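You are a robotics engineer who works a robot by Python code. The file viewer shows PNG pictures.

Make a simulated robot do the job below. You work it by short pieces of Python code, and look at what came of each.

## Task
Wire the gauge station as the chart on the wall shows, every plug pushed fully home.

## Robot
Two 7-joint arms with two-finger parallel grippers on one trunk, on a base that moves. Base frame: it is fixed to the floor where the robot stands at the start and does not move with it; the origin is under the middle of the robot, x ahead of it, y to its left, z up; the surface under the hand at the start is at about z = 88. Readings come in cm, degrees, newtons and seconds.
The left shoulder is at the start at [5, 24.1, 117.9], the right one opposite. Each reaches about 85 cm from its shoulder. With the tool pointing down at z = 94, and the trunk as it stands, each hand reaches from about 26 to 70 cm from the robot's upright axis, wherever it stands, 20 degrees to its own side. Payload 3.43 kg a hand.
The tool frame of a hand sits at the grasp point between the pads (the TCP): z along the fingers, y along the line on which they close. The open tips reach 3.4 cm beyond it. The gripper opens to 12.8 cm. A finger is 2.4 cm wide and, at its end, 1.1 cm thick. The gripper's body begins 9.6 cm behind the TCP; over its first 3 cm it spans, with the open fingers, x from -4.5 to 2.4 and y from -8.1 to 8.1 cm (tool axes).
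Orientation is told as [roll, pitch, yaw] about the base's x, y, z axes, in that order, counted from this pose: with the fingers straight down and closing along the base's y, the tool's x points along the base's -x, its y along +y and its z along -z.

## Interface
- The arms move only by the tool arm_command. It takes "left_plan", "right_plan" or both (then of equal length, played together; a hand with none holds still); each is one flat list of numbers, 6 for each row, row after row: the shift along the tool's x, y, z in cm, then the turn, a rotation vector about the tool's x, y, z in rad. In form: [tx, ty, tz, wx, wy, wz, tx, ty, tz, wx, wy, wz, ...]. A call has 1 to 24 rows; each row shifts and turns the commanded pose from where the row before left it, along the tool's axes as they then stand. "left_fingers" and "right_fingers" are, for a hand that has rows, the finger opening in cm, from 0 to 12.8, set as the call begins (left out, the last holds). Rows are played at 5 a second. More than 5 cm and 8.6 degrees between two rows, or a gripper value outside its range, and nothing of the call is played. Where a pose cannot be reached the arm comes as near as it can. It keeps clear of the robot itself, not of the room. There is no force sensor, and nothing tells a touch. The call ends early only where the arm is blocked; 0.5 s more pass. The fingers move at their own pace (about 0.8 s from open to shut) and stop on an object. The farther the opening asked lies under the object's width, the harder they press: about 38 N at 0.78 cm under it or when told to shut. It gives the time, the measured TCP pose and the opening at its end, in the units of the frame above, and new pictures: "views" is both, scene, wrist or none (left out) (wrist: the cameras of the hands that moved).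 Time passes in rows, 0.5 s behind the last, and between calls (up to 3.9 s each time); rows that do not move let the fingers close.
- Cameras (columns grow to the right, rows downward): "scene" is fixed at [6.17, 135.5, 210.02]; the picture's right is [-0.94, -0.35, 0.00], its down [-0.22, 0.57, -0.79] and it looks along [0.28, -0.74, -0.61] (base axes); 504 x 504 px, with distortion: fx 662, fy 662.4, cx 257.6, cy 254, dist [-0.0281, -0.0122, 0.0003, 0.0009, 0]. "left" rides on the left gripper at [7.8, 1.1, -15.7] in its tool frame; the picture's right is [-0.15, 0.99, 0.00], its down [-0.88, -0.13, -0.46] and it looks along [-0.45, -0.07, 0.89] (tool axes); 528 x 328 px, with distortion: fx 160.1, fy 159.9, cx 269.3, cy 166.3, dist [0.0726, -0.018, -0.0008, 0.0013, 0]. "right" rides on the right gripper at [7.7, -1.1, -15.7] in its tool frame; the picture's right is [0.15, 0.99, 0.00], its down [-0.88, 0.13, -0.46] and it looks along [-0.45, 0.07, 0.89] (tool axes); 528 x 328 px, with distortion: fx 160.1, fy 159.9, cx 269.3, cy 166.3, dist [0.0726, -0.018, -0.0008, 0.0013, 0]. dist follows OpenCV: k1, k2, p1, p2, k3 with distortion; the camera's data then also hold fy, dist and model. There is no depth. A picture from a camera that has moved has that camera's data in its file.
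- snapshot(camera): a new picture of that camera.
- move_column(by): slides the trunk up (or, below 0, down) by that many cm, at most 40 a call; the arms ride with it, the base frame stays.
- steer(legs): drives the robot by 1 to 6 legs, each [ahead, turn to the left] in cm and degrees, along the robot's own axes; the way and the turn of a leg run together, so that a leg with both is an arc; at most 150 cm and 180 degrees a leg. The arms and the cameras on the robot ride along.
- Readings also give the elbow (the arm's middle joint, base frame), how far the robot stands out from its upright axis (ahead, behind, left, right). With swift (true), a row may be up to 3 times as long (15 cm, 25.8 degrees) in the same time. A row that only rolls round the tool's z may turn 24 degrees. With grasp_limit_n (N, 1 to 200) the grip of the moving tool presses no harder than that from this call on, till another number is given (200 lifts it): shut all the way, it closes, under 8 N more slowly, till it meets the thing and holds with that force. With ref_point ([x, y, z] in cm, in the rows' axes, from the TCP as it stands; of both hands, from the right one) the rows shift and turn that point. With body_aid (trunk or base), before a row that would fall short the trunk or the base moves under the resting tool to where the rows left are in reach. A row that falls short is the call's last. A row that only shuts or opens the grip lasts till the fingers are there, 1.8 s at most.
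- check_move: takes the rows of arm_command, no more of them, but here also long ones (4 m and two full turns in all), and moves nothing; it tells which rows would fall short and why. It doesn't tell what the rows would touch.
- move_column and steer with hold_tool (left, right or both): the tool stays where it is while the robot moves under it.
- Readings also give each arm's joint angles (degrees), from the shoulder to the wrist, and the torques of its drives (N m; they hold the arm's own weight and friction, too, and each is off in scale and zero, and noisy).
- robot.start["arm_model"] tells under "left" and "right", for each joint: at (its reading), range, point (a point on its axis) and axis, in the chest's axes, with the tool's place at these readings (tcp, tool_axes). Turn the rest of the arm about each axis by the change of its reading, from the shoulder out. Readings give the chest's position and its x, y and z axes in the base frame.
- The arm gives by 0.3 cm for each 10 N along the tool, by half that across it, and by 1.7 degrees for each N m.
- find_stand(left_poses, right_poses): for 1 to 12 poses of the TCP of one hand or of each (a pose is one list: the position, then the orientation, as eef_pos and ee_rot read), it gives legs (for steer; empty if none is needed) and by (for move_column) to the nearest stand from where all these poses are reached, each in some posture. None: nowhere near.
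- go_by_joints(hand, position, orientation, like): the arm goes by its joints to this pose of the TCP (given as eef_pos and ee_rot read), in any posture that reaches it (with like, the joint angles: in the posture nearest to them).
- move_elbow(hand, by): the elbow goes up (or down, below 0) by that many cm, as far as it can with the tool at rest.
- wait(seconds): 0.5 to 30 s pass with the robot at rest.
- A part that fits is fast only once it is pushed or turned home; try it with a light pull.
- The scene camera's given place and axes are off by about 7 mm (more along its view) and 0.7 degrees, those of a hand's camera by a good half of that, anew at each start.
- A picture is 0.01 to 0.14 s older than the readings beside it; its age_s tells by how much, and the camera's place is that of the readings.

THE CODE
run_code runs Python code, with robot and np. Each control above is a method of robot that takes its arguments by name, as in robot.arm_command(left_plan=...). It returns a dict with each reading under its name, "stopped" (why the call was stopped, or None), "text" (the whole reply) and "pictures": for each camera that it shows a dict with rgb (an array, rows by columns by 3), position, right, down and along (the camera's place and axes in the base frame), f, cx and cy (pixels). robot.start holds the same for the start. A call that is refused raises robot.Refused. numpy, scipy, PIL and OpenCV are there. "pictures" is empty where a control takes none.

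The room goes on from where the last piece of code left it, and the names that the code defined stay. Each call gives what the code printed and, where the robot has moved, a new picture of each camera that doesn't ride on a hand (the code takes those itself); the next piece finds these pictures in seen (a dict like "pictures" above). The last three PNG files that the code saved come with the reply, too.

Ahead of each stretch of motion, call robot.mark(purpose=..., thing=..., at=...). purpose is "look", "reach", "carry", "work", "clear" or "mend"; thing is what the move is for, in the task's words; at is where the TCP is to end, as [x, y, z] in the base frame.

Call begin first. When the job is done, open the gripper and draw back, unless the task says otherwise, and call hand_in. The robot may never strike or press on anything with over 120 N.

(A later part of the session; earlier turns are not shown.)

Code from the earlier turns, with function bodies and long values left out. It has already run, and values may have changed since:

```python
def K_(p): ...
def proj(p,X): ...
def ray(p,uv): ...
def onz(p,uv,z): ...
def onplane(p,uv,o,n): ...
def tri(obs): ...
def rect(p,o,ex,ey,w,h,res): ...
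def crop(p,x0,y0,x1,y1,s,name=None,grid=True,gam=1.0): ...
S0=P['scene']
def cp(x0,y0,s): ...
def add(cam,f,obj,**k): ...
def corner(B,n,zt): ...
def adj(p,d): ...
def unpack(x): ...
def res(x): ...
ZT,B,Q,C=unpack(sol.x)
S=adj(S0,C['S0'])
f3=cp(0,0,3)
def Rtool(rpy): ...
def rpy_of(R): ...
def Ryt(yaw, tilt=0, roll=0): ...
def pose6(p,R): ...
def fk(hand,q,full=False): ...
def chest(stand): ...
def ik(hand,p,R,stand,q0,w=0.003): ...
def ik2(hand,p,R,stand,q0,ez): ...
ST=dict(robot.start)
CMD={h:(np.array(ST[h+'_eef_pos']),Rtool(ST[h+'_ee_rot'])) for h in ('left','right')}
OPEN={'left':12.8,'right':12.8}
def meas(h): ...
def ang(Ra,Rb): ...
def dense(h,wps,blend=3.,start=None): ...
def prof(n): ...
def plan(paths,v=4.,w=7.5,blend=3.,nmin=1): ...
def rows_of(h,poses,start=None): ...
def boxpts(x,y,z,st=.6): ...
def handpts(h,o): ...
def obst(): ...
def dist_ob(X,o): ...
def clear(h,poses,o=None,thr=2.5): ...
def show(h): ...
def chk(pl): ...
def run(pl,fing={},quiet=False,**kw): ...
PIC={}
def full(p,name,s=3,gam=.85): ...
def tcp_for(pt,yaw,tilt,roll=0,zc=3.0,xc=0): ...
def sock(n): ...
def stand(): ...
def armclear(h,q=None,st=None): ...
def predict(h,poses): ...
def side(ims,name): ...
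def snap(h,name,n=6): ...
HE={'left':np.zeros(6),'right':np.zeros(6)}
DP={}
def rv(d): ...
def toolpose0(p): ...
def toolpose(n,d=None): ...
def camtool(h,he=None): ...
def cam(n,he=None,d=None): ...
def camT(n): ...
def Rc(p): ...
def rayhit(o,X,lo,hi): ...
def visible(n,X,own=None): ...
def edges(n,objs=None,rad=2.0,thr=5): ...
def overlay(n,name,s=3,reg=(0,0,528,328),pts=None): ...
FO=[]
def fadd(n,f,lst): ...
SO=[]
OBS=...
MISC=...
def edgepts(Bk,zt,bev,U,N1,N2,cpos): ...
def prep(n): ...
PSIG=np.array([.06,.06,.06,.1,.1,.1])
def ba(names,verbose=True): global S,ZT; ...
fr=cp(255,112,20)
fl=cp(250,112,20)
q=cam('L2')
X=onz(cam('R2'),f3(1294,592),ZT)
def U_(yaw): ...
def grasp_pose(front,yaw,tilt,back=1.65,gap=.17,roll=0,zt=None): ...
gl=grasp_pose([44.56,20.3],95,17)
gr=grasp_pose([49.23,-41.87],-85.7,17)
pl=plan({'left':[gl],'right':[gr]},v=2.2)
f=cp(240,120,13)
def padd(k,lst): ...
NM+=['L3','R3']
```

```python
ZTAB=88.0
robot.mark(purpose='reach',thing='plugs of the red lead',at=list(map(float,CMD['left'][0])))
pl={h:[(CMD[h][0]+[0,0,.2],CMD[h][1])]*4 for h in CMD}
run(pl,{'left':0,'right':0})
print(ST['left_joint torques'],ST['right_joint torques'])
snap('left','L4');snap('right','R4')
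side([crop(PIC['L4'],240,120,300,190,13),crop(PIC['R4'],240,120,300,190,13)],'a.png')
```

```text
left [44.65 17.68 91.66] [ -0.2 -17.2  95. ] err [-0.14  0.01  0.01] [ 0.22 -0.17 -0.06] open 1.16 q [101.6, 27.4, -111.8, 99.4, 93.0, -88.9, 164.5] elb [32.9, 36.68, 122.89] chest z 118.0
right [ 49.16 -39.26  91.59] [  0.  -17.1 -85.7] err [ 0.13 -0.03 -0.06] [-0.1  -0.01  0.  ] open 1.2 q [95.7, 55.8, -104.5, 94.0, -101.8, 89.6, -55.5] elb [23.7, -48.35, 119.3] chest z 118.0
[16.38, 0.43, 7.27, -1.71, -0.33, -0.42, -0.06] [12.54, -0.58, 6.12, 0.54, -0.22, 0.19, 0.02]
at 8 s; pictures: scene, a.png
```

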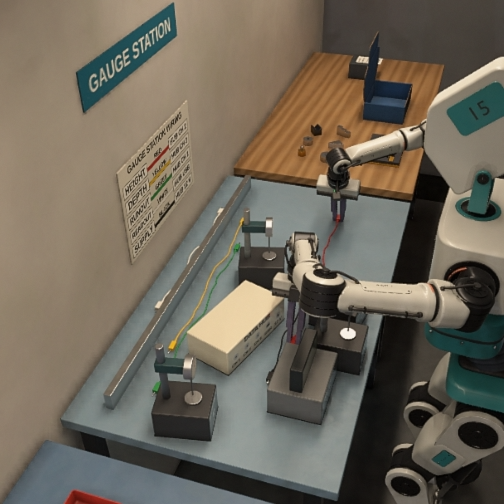

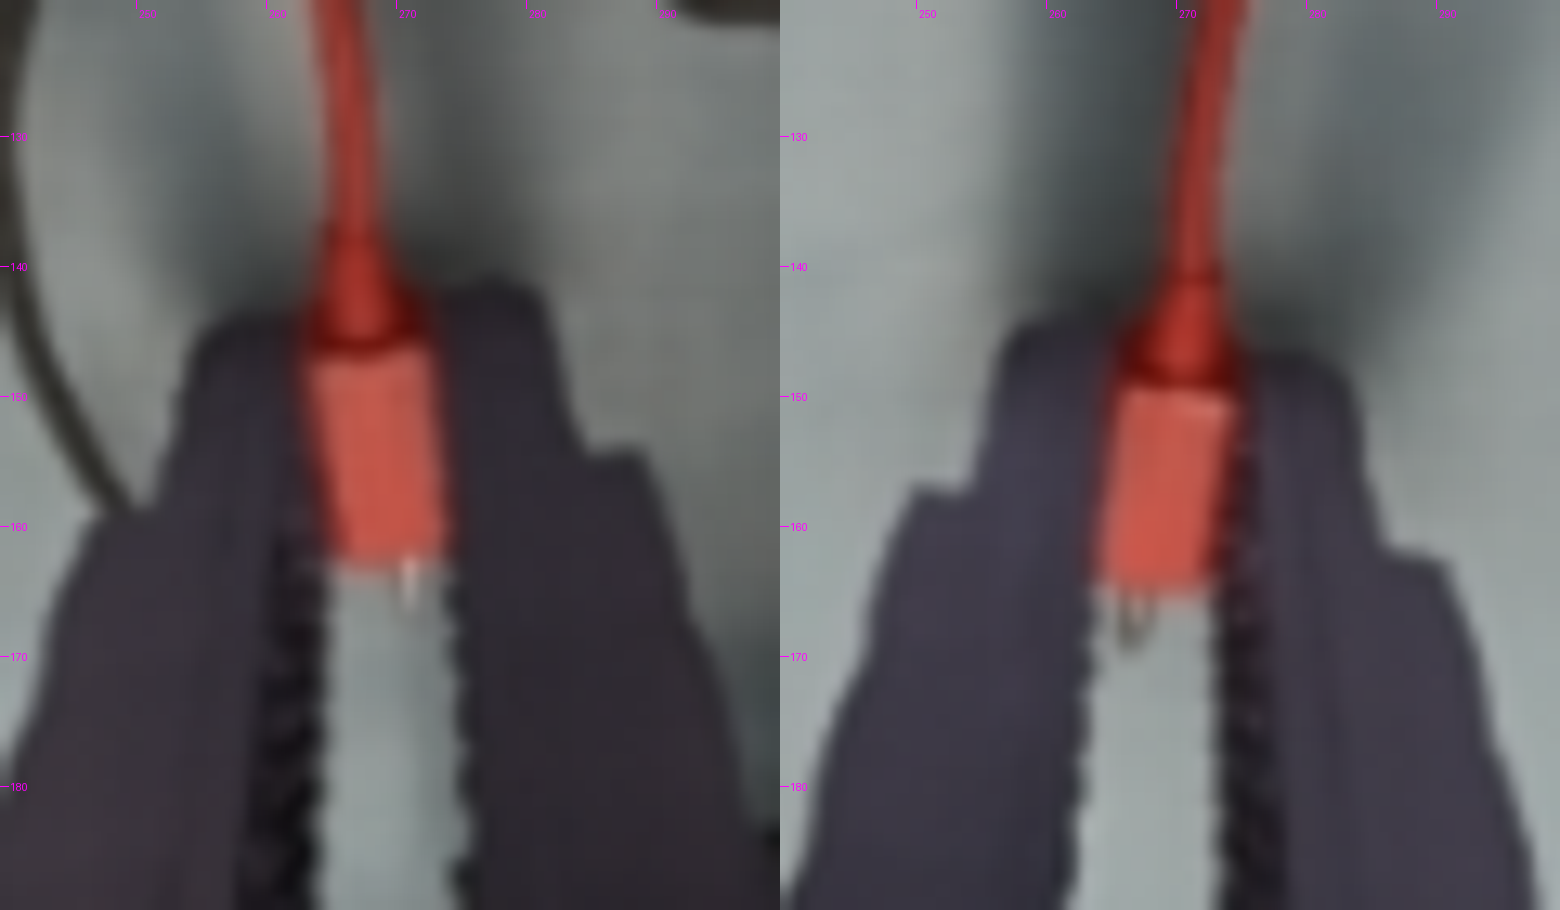

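```python
import inspect
OBS=[o for o in OBS if not o[2].startswith(('rR','rL'))]
for k in list(Q):
    if k.startswith(('rR','rL')): del Q[k]
_prep=prep
def prep(n):
    out=_prep(n)
    for o,v in out.items(): v[5][v[5]>1]=3.0
    return out
FIXZ=True
src_ba=None
def ba(names,verbose=True,its=5):
    global ZT,S
    PR={n:prep(n) for n in names};blocks=[];x0=[]
    def reg(key,v): blocks.append((key,len(x0),len(v)));x0.extend(v)
    for k in MISC: reg(k,MISC[k])
    for k in B: reg('B'+k,B[k])
    for k in Q: reg('Q'+k,Q[k])
    for k in HE: reg('H'+k,HE[k])
    for n in names: reg('D'+n,DP.get(n,np.zeros(6)))
    IX={k:slice(a_,a_+l) for k,a_,l in blocks};T=[]
    def camx(x,n): return cam(n,x[IX['H'+PIC[n]['hand']]],x[IX['D'+n]])
    for n in names:
        h=PIC[n]['hand'];T.append((['D'+n],lambda x,n=n:x[IX['D'+n]]/PSIG,0))
        for o,(U,N1,N2,uv,nr,sg) in PR[n].items():
            def f(x,n=n,o=o,U=U,N1=N1,N2=N2,uv=uv,nr=nr,sg=sg):
                q=camx(x,n);return ((proj(q,edgepts(x[IX['B'+o]],x[0],x[1],U,N1,N2,q['position']))-uv)*nr).sum(1)/sg
            T.append((['D'+n,'H'+h,'B'+o,'zt','bev'],f,1))
    for n,o,k,uv in OBS:
        if n!='S0' and n not in names: continue
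        def f(x,n=n,o=o,k=k,uv=uv):
            q=adj(S0,x[IX['sc']]) if n=='S0' else camx(x,n)
            return (proj(q,x[IX['Q'+k]] if o=='pt' else corner(x[IX['B'+o]],k,x[0]))[0]-uv)/(.9 if o!='pt' else .3)
        T.append(((['sc'] if n=='S0' else ['D'+n,'H'+PIC[n]['hand']])+(['Q'+k] if o=='pt' else ['B'+o,'zt']),f,1))
    for h,sx,y,uv in FO: T.append((['H'+h,'fing'],lambda x,h=h,sx=sx,y=y,uv=uv:(proj(camtool(h,x[IX['H'+h]]),[sx*x[IX['fing']][0],y,x[IX['fing']][1]])[0]-uv)/.4,0))
    for h,i,uv in SO:
        def f(x,h=h,i=i,uv=uv):
            v=x[IX['scr']];return (proj(camtool(h,x[IX['H'+h]]),[v[0],[-v[3],-v[2],v[2],v[3]][i],v[1]])[0]-uv)/.3
        T.append((['H'+h,'scr'],f,0))
    T.append((['fing'],lambda x:(x[IX['fing']]-[1.15,3.38])/[.07,.05],0));T.append((['sc'],lambda x:x[IX['sc']]/[.5,.5,.9,.6,.6,.6],0));T.append((['bev'],lambda x:(x[IX['bev']]-.2)/.15,0))
    T.append((['zt'],lambda x:(x[IX['zt']]-88.0)/.04,0))
    for h in HE: T.append((['H'+h],lambda x,h=h:x[IX['H'+h]]/[.28,.28,.35,.3,.3,.3],0))
    for k in ('sup','dep','rd','hei','run'): T.append((['B'+k,'Bhub'],lambda x,k=k:(x[IX['B'+k]][[3,5]]-x[IX['Bhub']][[3,5]])/.07,0))
    for k in ('hei','run'): T.append((['B'+k,'Bdep'],lambda x,k=k:(x[IX['B'+k]][[4]]-x[IX['Bdep']][[4]])/.05,0))
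    for k in Q:
        T.append((['Q'+k],lambda x,k=k,v=Q[k].copy():(x[IX['Q'+k]]-v)/5,0))
        if k in SOCK:
            def f(x,k=k):
                b_=x[IX['B'+SOCK[k]]];X=x[IX['Q'+k]];d=X-[b_[0],b_[1],0]
                return np.array([d@U_(b_[2])/.05,(X[2]-x[IX['QCH3']][2])/.02,(d@U_(b_[2]+90)-SOFF.get(k,0)*x[IX['pitch']][0])/.06])
            T.append((list(dict.fromkeys(['Q'+k,'QCH3','B'+SOCK[k],'pitch'])),f,0))
    x=np.array(x0,float)
    for it in range(its):
        Hs=np.zeros((len(x),len(x)));g=np.zeros(len(x));rr=[]
        for keys,f,rob in T:
            r=f(x);ii=np.concatenate([np.arange(len(x))[IX[k]] for k in keys]);J=np.zeros((len(r),len(ii)))
            for j,i in enumerate(ii):
                x[i]+=1e-4;J[:,j]=(f(x)-r)/1e-4;x[i]-=1e-4
            w=1/(1+(r/(1.2 if it>0 else 3))**2) if rob else np.ones(len(r))
            Hs[np.ix_(ii,ii)]+=J.T@(J*w[:,None]);g[ii]+=J.T@(w*r)
            if rob: rr+=list(r)
        x-=np.linalg.solve(Hs+1e-6*np.eye(len(x)),g)
    sd=np.sqrt(np.diag(np.linalg.inv(Hs+1e-6*np.eye(len(x)))))
    for k in MISC: MISC[k]=x[IX[k]].copy()
    for k in B: B[k]=x[IX['B'+k]].copy()
    for k in Q: Q[k]=x[IX['Q'+k]].copy()
    for k in HE: HE[k]=x[IX['H'+k]].copy()
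    for n in names: DP[n]=x[IX['D'+n]].copy()
    ZT=x[0];S=adj(S0,MISC['sc'])
    if verbose:
        print('med',np.median(np.abs(rr)))
        for k in IX:
            if (verbose is True and (k[0]!='D' or k[1:] in names[-4:])) or (verbose is not True and k in verbose): print(k,x[IX[k]],'sd',sd[IX[k]])
SOCK={k:'hub' for k in ('CH1','CH2','CH3','USB','V12')};SOCK['runs']='run';SOFF=dict(CH1=2,CH2=1,CH3=0,USB=-1,V12=-2);MISC['pitch']=np.array([4.55])
edges('L4',rad=1.5);NM+=['L4','R4'];ba(NM)
f=cp(240,120,13)
for n,ff,d in (('R2',fr,dict(rb=(360,275),rt=(357,357),ft=(321,645),tip=(310,745))),('R3',f,dict(rb=(393,335),rt=(391,400),ft=(360,603),tip=(345,665))),('R4',f,dict(rt=(397,390),ft=(368,595),tip=(350,657))),('L3',f,dict(rb=(350,292),rt=(355,352),ft=(392,563),tip=(405,628))),('L4',f,dict(rt=(365,352),ft=(388,565),tip=(410,615)))):
    q=cam(n);t,R=toolpose(n)
    if 'rb' in d: print(n,'rb',onz(q,ff(*d['rb']),88.0),[onz(q,ff(*d['rt']),88.0+hh)[:2] for hh in (.8,1,1.2)])
    print(n,[R.T@(onz(q,ff(*d[k]),88+hh)-t) for k,hh in (('rt',1),('ft',1),('tip',.62))],t)
```

```text
med 0.21497939599490243
zt [87.99] sd [0.04]
bev [-0.02] sd [0.07]
fing [1.12 3.34] sd [0.01 0.05]
scr [  2.23 -10.32   2.9    5.29] sd [0.1  0.11 0.05 0.1 ]
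sc [-0.48  0.09 -0.17 -0.3   1.07 -0.29] sd [0.4  0.36 0.42 0.12 0.13 0.17]
pitch [4.58] sd [0.03]
Bsup [29.92  6.49 -5.84 12.77 10.71  7.87] sd [0.05 0.05 0.16 0.04 0.06 0.07]
Bdep [26.26 18.75  3.9  12.9   9.66  7.73] sd [0.05 0.05 0.16 0.05 0.05 0.06]
Brd [30.7  33.49  4.06 12.84 15.75  7.79] sd [0.06 0.07 0.19 0.05 0.08 0.08]
Bhub [ 52.72  23.01 -13.89  12.82  24.78   7.75] sd [0.05 0.06 0.14 0.05 0.11 0.06]
Bhei [55.55 -5.41 18.64 12.82  9.68  7.73] sd [0.11 0.09 0.99 0.08 0.07 0.09]
Brun [53.01 49.64 14.66 12.83  9.66  7.77] sd [0.09 0.12 0.72 0.08 0.07 0.08]
Bdisp [35.86 33.84  3.88  2.69 13.62 14.91] sd [0.06 0.09 0.33 0.05 0.11 0.13]
QV12 [50.51 14.1  91.95] sd [0.06 0.07 0.08]
QUSB [51.62 18.57 91.94] sd [0.06 0.07 0.08]
QCH1 [54.91 31.87 91.94] sd [0.07 0.09 0.08]
QCH2 [53.81 27.45 91.94] sd [0.07 0.08 0.08]
QCH3 [52.71 23.04 91.94] sd [0.06 0.07 0.08]
Qruns [53.   49.64 91.95] sd [0.09 0.12 0.08]
Qdeppost [ 36.63  19.43 111.92] sd [0.05 0.05 0.07]
Qrunpost [ 62.97  52.33 111.75] sd [0.1  0.13 0.08]
QchartBL [ 90.    19.39 102.14] sd [0.15 0.14 0.14]
QchartBR [ 93.   -24.58 101.36] sd [0.28 0.16 0.27]
Hleft [-0.24 -0.09 -0.08 -0.02 -0.35  0.21] sd [0.04 0.03 0.06 0.09 0.08 0.07]
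Hright [ 0.24  0.08 -0.45 -0.16  0.31  0.09] sd [0.04 0.03 0.06 0.11 0.09 0.08]
DL3 [-0.02 -0.04 -0.01 -0.05 -0.05  0.03] sd [0.03 0.03 0.03 0.09 0.06 0.07]
DR3 [ 0.  0. -0.  0. -0.  0.] sd [0.06 0.06 0.06 0.1  0.1  0.1 ]
DL4 [ 0.02 -0.04 -0.02 -0.02 -0.02  0.02] sd [0.03 0.03 0.03 0.09 0.06 0.06]
DR4 [0. 0. 0. 0. 0. 0.] sd [0.06 0.06 0.06 0.1  0.1  0.1 ]
R2 rb [ 48.99 -38.98  88.  ] [array([ 49.03, -39.21]), array([ 49.02, -39.09]), array([ 49.  , -38.97])]
R2 [array([2.17, 0.15, 7.75]), array([-0.35,  0.26,  8.53]), array([-1.49,  0.34,  9.27])] [ 48.85 -38.91  97.05]
R3 rb [ 49.03 -38.98  88.  ] [array([ 49.08, -39.16]), array([ 49.06, -39.  ]), array([ 49.03, -38.85])]
R3 [array([ 0.86, -0.05,  2.44]), array([-1.73, -0.  ,  3.24]), array([-2.89, -0.02,  3.99])] [ 49.12 -39.1   91.59]
R4 [array([ 0.95, -0.01,  2.49]), array([-1.66,  0.07,  3.3 ]), array([-2.82,  0.03,  4.05])] [ 49.13 -39.2   91.66]
L3 rb [44.75 17.52 88.  ] [array([44.74, 17.63]), array([44.73, 17.48]), array([44.73, 17.33])]
L3 [array([ 1.01, -0.11,  2.45]), array([-1.57, -0.12,  3.25]), array([-2.72, -0.14,  4.01])] [44.59 17.71 91.64]
L4 [array([ 0.99, -0.02,  2.47]), array([-1.59, -0.17,  3.27]), array([-2.55, -0.06,  3.96])] [44.63 17.68 91.65]
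at 8 s; pictures: none, as the robot has not moved
```

```python
SK={'CH1':'hub','CH2':'hub','CH3':'hub','USB':'hub','V12':'hub','runs':'run','heis':'hei','deps':'dep','rds':'rd','sups':'sup'}
def sock(n):
    b=B[SK[n]]
    return (Q[n].copy() if n in Q else np.array([b[0],b[1],Q['CH3'][2]])),b[2]
PLUG={'left':dict(F=np.array([-1.44,0,3.75]),tilt=17,roll=0,pin=1.33),'right':dict(F=np.array([-1.51,0,3.78]),tilt=17,roll=0,pin=1.33)}
def at_sock(h,n,gap,side=0,up=0,dyaw=0,dtilt=0):
    # gap: distance of the plug's shoulder from the face
    p,yaw=sock(n);g=PLUG[h];R=Ryt(yaw+dyaw,g['tilt']+dtilt,g['roll'])
    return p-gap*U_(yaw)+side*U_(yaw+90)+[0,0,up]-R@g['F'],R
OPEN['left']=OPEN['right']=1.2
tl=at_sock('left','CH2',2.6);tr=at_sock('right','heis',4.2,-4.8,1.5)
pl=plan({'left':[(CMD['left'][0]+[.3,0,5],Ryt(93,17)),([48,24,101],Ryt(60,8)),([48.5,28.5,101],Ryt(0,8)),(tl[0]+[-.5,.1,2.5],Ryt(-14,16)),tl],
 'right':[(CMD['right'][0]+[0,.5,5],Ryt(-80,17)),([48,-22,99],Ryt(-10,17)),tr]})
chk(pl)
for h in pl: predict(h,pl[h])
```

```text
rows 18
every row is in reach
left {('finger', 'table'): (1.62, 0), ('body', 'deppost'): (0.93, 2), ('body', 'deparm'): (0.78, 2), ('cam', 'deppost'): (2.22, 9)}
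right {('finger', 'table'): (1.44, 0)}
pred left [ 102.   63. -105.  111.   84.  -70.   36.] 0.0 [ 20.  51. 121.] {('fore', 'deppost'): 3.5}
pred right [  98.   37.  -98.  105.  -98.   75. -129.] 0.0 [ 31. -41. 121.] {}
at 8 s; pictures: scene
```

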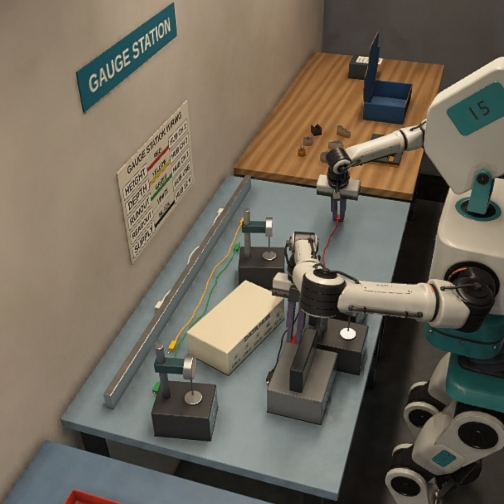

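```python
pl=plan({'left':[(CMD['left'][0]+[1.3,0,4],Ryt(93,17)),([48.5,20,100.5],Ryt(75,12)),([49.5,25,101.5],Ryt(45,7)),([49,28.5,101],Ryt(0,8)),(tl[0]+[-.5,.1,2.5],Ryt(-14,16)),tl],
 'right':[(CMD['right'][0]+[0,1.5,4],Ryt(-80,17)),([48,-22,99],Ryt(-10,17)),tr]})
chk(pl)
def plugpos(h,p,R): return p+R@[0,0,3.3]
print([round(float(np.linalg.norm(plugpos('left',*a_)-plugpos('right',*b_))),1) for a_,b_ in zip([CMD['left']]+pl['left'],[CMD['right']]+pl['right'])])
robot.mark(purpose='carry',thing='red lead to HUB CH 2 and HEIGHT',at=list(map(float,tl[0])))
run(pl)
print(ST['left_joint torques'],ST['right_joint torques'])
full(snap('left','L5'),'a.png');full(snap('right','R5'),'b.png')
```

```text
rows 18
every row is in reach
left {('finger', 'table'): (1.54, 0), ('body', 'deppost'): (1.77, 1), ('body', 'deparm'): (1.55, 1), ('finger', 'hub'): (1.99, 3)}
right {('finger', 'table'): (1.35, 0)}
[59.0, 58.5, 57.5, 56.8, 56.2, 55.7, 55.3, 54.9, 54.4, 53.7, 52.7, 51.6, 50.6, 49.2, 47.5, 45.5, 43.2, 41.3, 40.3]
left [48.7  28.79 94.95] [  0.1 -16.9 -14. ] err [-0.18  0.12 -0.16] [ 0.12  0.07 -0.08] open 1.16 q [101.6, 63.3, -104.8, 111.4, 83.5, -70.1, 35.4] elb [20.46, 50.91, 120.61] chest z 118.05
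right [ 50.58 -12.15  96.65] [ -0.1 -17.   18.6] err [-0.11 -0.04  0.03] [-0.09 -0.03 -0.07] open 1.2 q [97.7, 36.9, -97.5, 104.9, -98.0, 74.7, -128.9] elb [30.95, -40.97, 121.26] chest z 118.05
[13.54, -1.05, 8.76, -1.22, -0.27, 0.04, -0.09] [13.05, 0.01, 6.33, 0.44, -0.25, -0.15, 0.07]
at 12 s; pictures: scene, a.png, b.png
```

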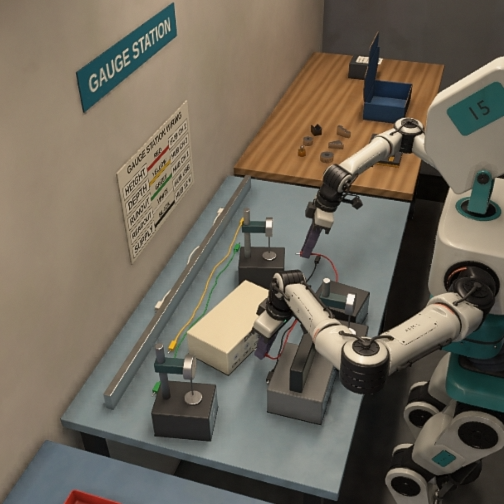

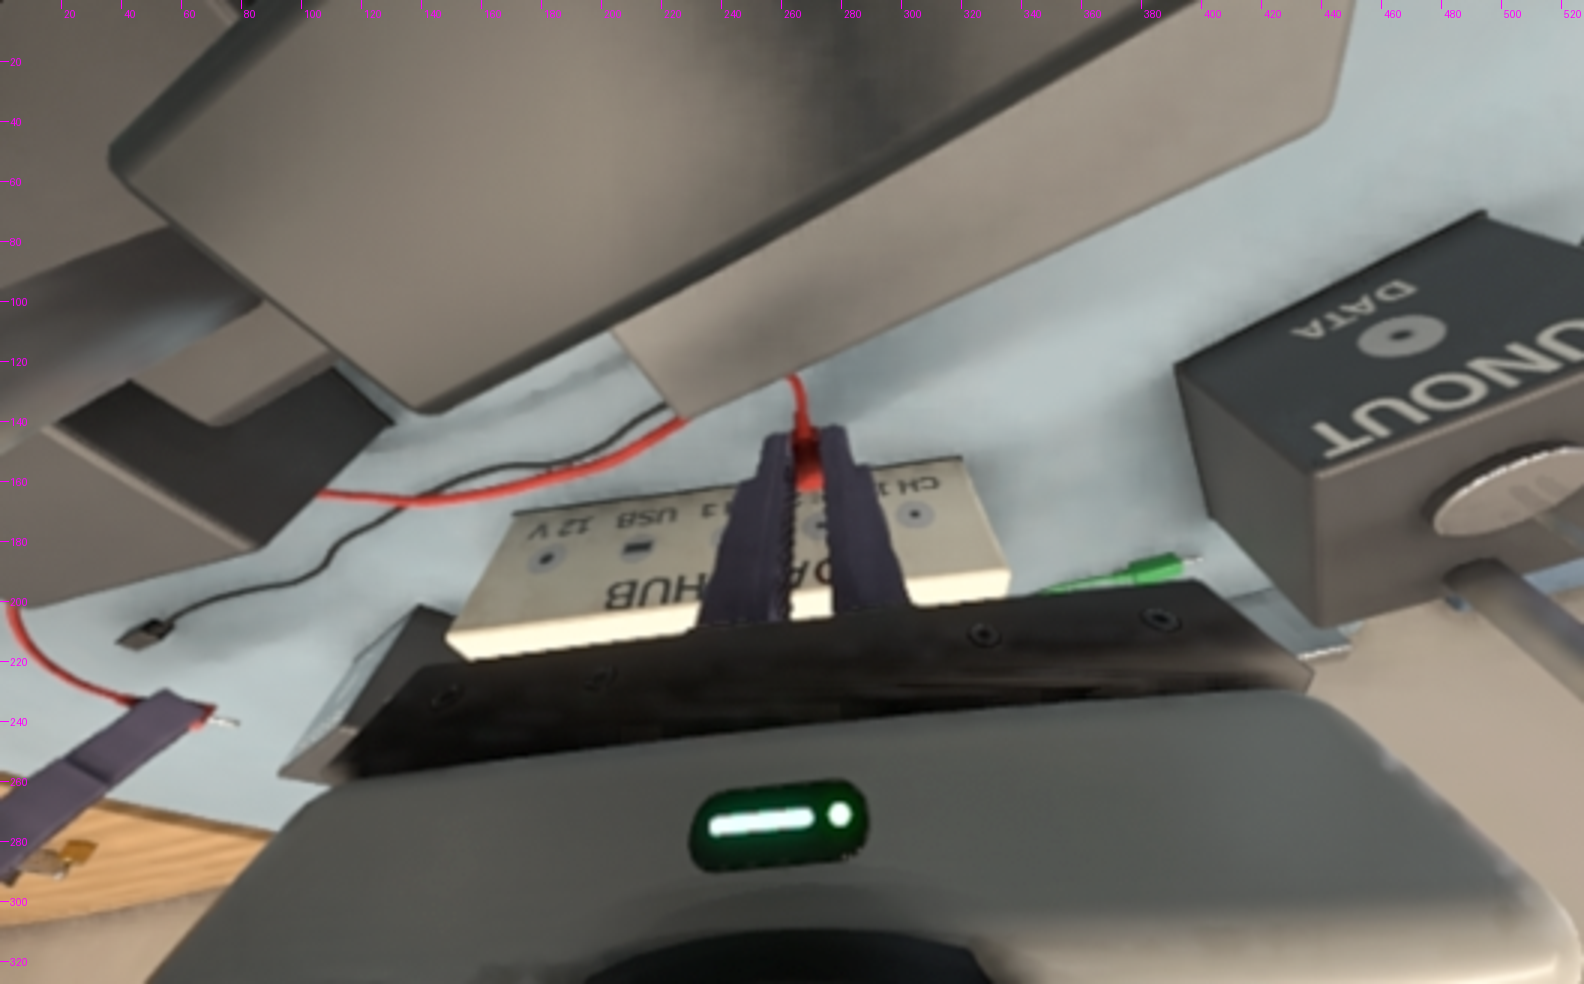

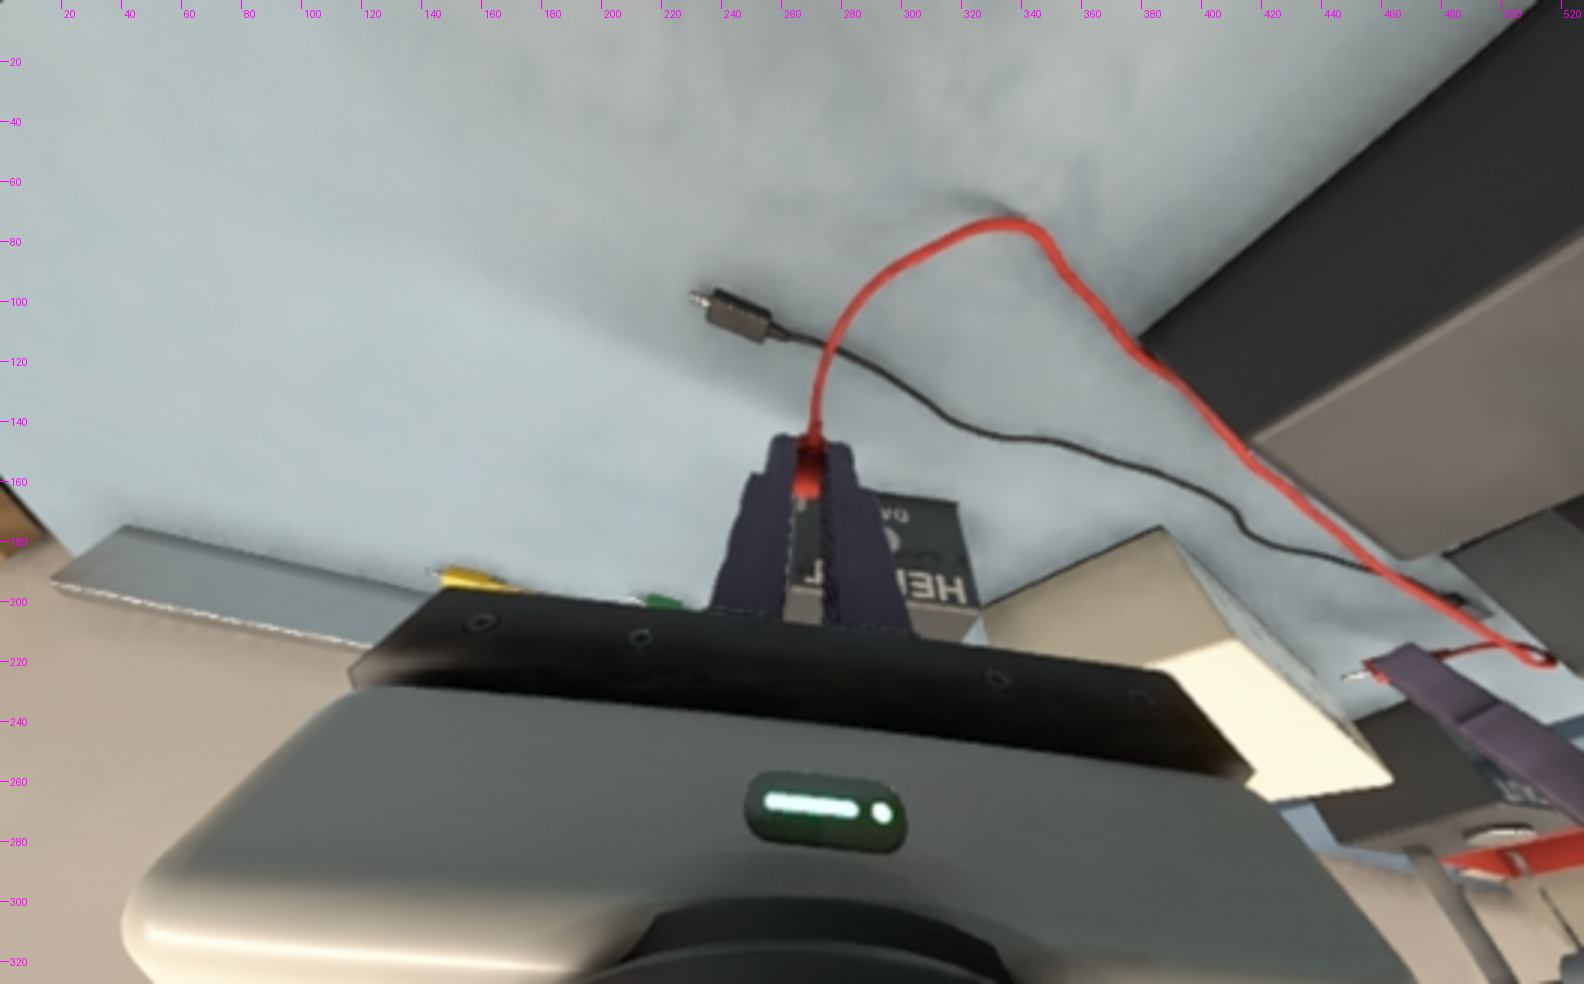

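```python
crop(PIC['L5'],165,135,325,205,10,'a.png')
side([crop(PIC['L5'],40,220,90,255,14),crop(PIC['R5'],440,205,490,240,14),crop(PIC['L5'],445,95,490,125,12)],'b.png')
side([crop(PIC['L5'],252,135,288,185,18,gam=.7),crop(PIC['R5'],252,135,328,205,13,gam=.7)],'c.png')
```

```text
at 12 s; pictures: a.png, b.png, c.png
```

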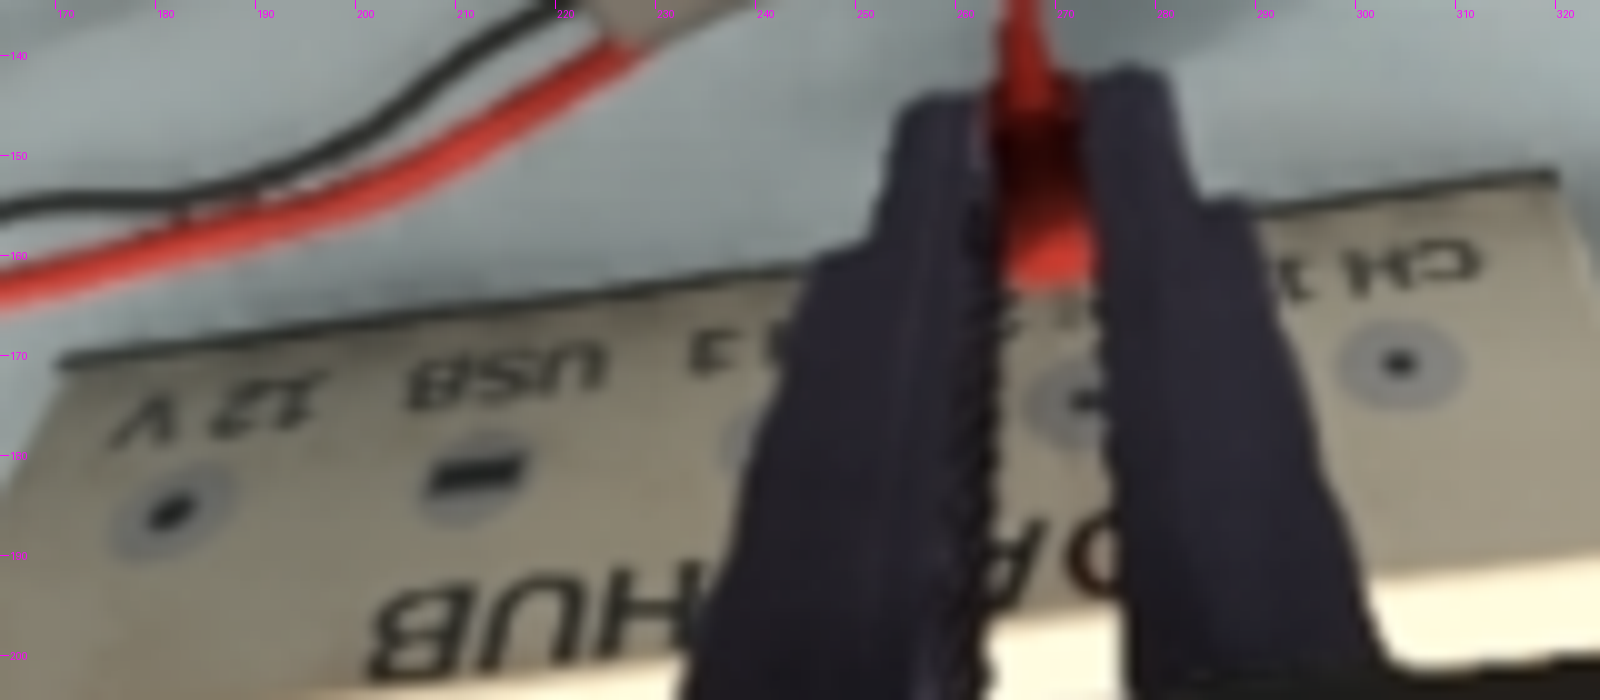

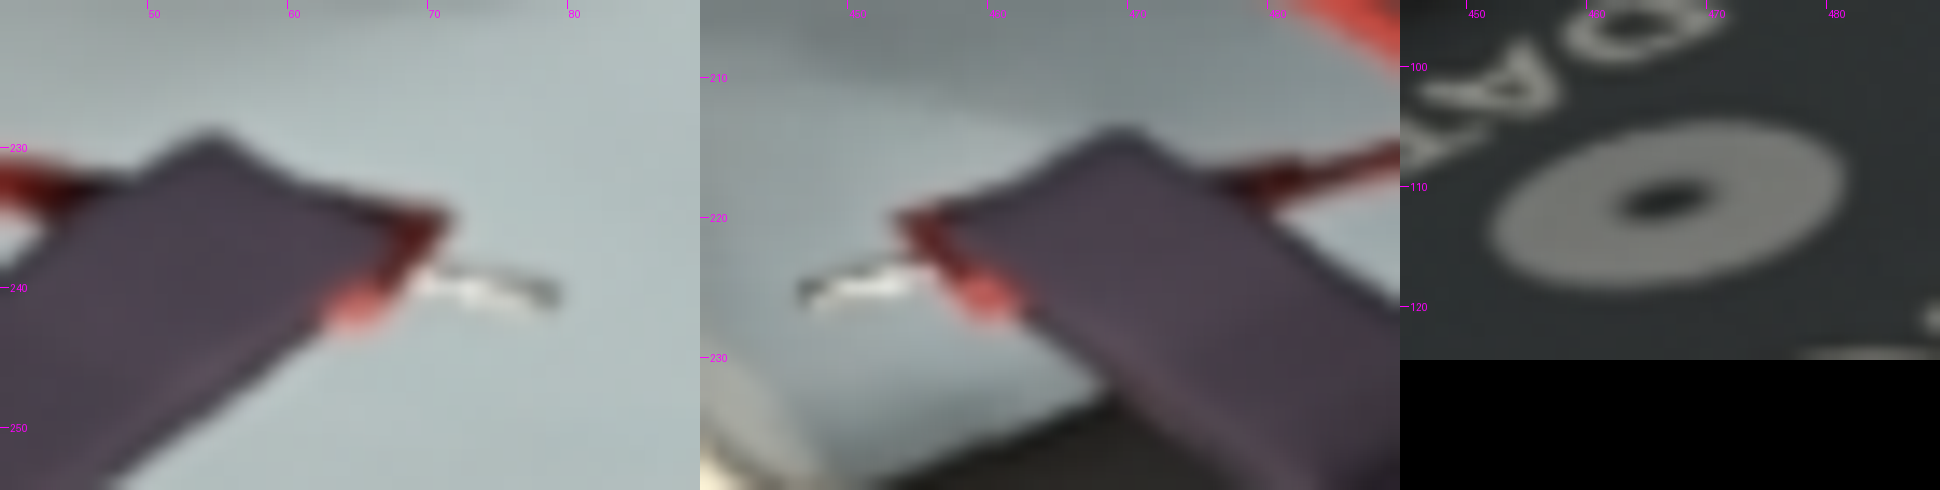

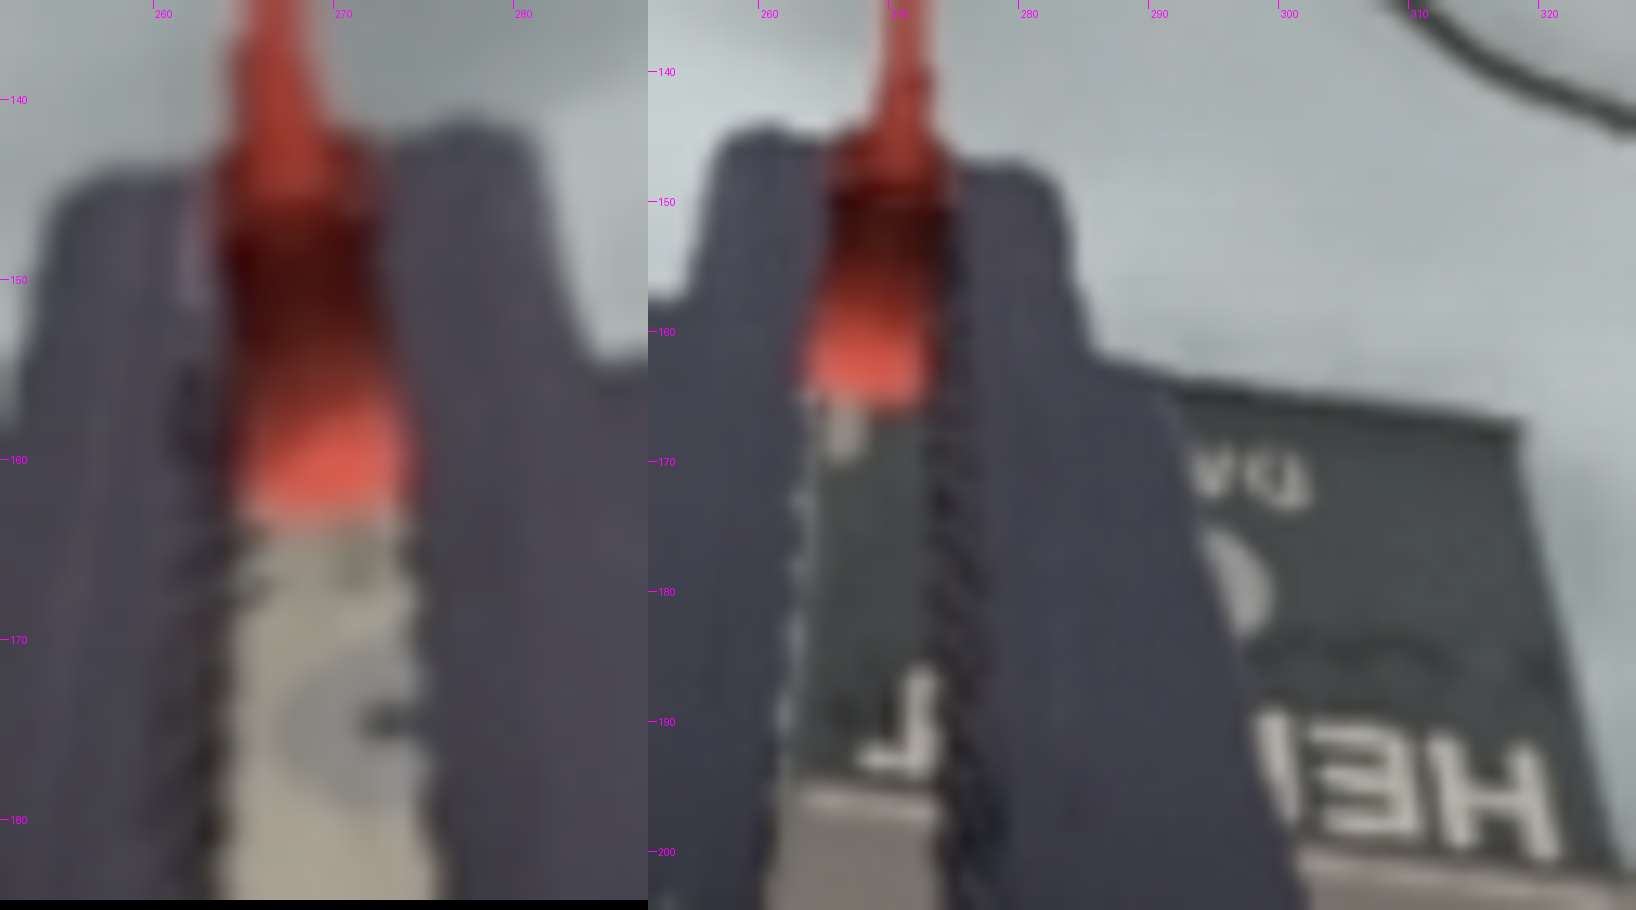

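```python
f=cp(165,135,10)
for k,uv in dict(V12=(172,512),USB=(476,474),CH2=(1089,401),CH1=(1399,364)).items(): OBS.append(('L5','pt',k,np.array(f(*uv))))
OBS.append(('L5','pt','runs',np.array(cp(445,95,12)(265,200))))
Q['heis']=np.array([B['hei'][0],B['hei'][1],91.94]);SOCK['heis']='hei'
OBS.append(('R0','pt','heis',np.array(cp(270,65,6)(191,656))))
print(edges('L5',rad=3),edges('R5',rad=3));NM+=['L5','R5'];ba(NM,False,3)
edges('L5',rad=1.5),edges('R5',rad=1.5);ba(NM,True,3)
from PIL import ImageDraw
def plugmodel(h):
    g=PLUG[h];Rt=Ryt(0,g['tilt'],g['roll']);u,v,w=Rt.T@[1,0,0],Rt.T@[0,1,0],Rt.T@[0,0,1];F=g['F'];L_,W,Hh=g.get('dims',(2.7,1.2,1.0))
    seg=[(F,F+u*g['pin'])];c=lambda a_,b_,d:F+b_*v*W/2+d*w*Hh/2-a_*u*L_
    for a_ in (0,1): seg+=[(c(a_,1,1),c(a_,-1,1)),(c(a_,1,-1),c(a_,-1,-1)),(c(a_,1,1),c(a_,1,-1)),(c(a_,-1,1),c(a_,-1,-1))]
    for b_ in (1,-1):
        for d in (1,-1): seg.append((c(0,b_,d),c(1,b_,d)))
    return seg
def draw(n,reg,s,segs,pts=(),gam=.8):
    im=crop(PIC[n],*reg,s,gam=gam);d=ImageDraw.Draw(im);q=cam(n) if PIC[n]['hand']!='scene' else S;T=lambda X:tuple((proj(q,X)[0]+.5-reg[:2])*s)
    for col,lst in segs:
        for a_,b_ in lst: d.line([T(a_),T(b_)],fill=col)
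    for X in pts: x,y=T(X);d.line([x-5,y,x+5,y],fill=(0,255,255));d.line([x,y-5,x,y+5],fill=(0,255,255))
    return im
def inhand(n_own,n_view,s=16,half=(22,16),pts=()):
    h=PIC[n_own]['hand'];t,R=toolpose(n_own);W=lambda X:t+R@np.array(X);o=PIC[n_own]['open']/2
    sg=[((0,255,0),[(W(a_),W(b_)) for a_,b_ in plugmodel(h)])]
    fl_=[]
    for y in (o+1.05,-o-1.05): fl_+=[(W([1.15,y,0]),W([1.15,y,3.35])),(W([1.15,y,3.35]),W([-1.15,y,3.35])),(W([-1.15,y,3.35]),W([-1.15,y,0]))]
    sg.append(((255,255,0),fl_));q=cam(n_view) if PIC[n_view]['hand']!='scene' else S;u=proj(q,W(PLUG[h]['F']))[0].astype(int)
    return draw(n_view,(u[0]-half[0],u[1]-half[1],u[0]+half[0],u[1]+half[1]),s,sg,pts)
side([inhand('L5','R5'),inhand('R5','L5')],'a.png')
side([inhand('L5','L5',half=(20,25),pts=[Q['CH2']]),inhand('R5','R5',half=(35,25),pts=[Q['heis']])],'b.png')
overlay('R5','c.png')
```

```text
123 123
med 0.21059633616796963
zt [87.97] sd [0.04]
bev [-0.05] sd [0.06]
fing [1.12 3.31] sd [0.01 0.04]
scr [  2.35 -10.49   2.85   5.19] sd [0.1  0.1  0.05 0.09]
sc [-0.46 -0.08 -0.3  -0.25  1.1  -0.28] sd [0.39 0.34 0.37 0.11 0.13 0.16]
pitch [4.6] sd [0.02]
Bsup [29.94  6.44 -5.68 12.8  10.75  7.83] sd [0.04 0.04 0.13 0.04 0.05 0.05]
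Bdep [26.28 18.7   4.05 12.89  9.71  7.78] sd [0.05 0.04 0.15 0.04 0.05 0.06]
Brd [30.72 33.52  3.86 12.83 15.73  7.81] sd [0.05 0.06 0.14 0.04 0.06 0.07]
Bhub [ 52.8   23.03 -13.84  12.84  24.77   7.76] sd [0.04 0.04 0.11 0.05 0.07 0.05]
Bhei [55.59 -5.42 18.59 12.84  9.74  7.74] sd [0.07 0.06 0.83 0.08 0.06 0.08]
Brun [53.08 49.67 14.3  12.84  9.71  7.84] sd [0.07 0.08 0.5  0.07 0.05 0.06]
Bdisp [35.86 33.79  3.76  2.68 13.6  15.06] sd [0.05 0.05 0.16 0.04 0.1  0.08]
QV12 [50.59 14.09 91.9 ] sd [0.05 0.05 0.06]
QUSB [51.69 18.57 91.9 ] sd [0.05 0.05 0.06]
QCH1 [55.01 31.94 91.91] sd [0.06 0.06 0.06]
QCH2 [53.9  27.51 91.9 ] sd [0.06 0.05 0.06]
QCH3 [52.79 23.05 91.9 ] sd [0.06 0.06 0.06]
Qruns [53.05 49.68 91.9 ] sd [0.07 0.08 0.06]
Qdeppost [ 36.65  19.41 111.93] sd [0.05 0.05 0.07]
Qrunpost [ 63.02  52.4  111.81] sd [0.1  0.11 0.07]
QchartBL [ 90.1   19.44 102.14] sd [0.13 0.13 0.13]
QchartBR [ 93.18 -24.65 101.27] sd [0.25 0.16 0.25]
Qheis [55.58 -5.41 91.9 ] sd [0.08 0.07 0.06]
Hleft [-0.21 -0.13 -0.14  0.02 -0.47  0.32] sd [0.03 0.03 0.05 0.08 0.07 0.06]
Hright [ 0.26  0.11 -0.51 -0.14  0.4   0.07] sd [0.04 0.03 0.05 0.1  0.07 0.07]
DL4 [ 0.04 -0.04 -0.03 -0.03 -0.02  0.03] sd [0.03 0.03 0.03 0.09 0.06 0.06]
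DR4 [0. 0. 0. 0. 0. 0.] sd [0.06 0.06 0.06 0.1  0.1  0.1 ]
DL5 [ 0.   -0.02  0.05 -0.1   0.01  0.2 ] sd [0.04 0.04 0.03 0.08 0.08 0.07]
DR5 [-0.1   0.06  0.02 -0.    0.01 -0.03] sd [0.04 0.05 0.05 0.09 0.09 0.08]
at 12 s; pictures: a.png, b.png, c.png
```

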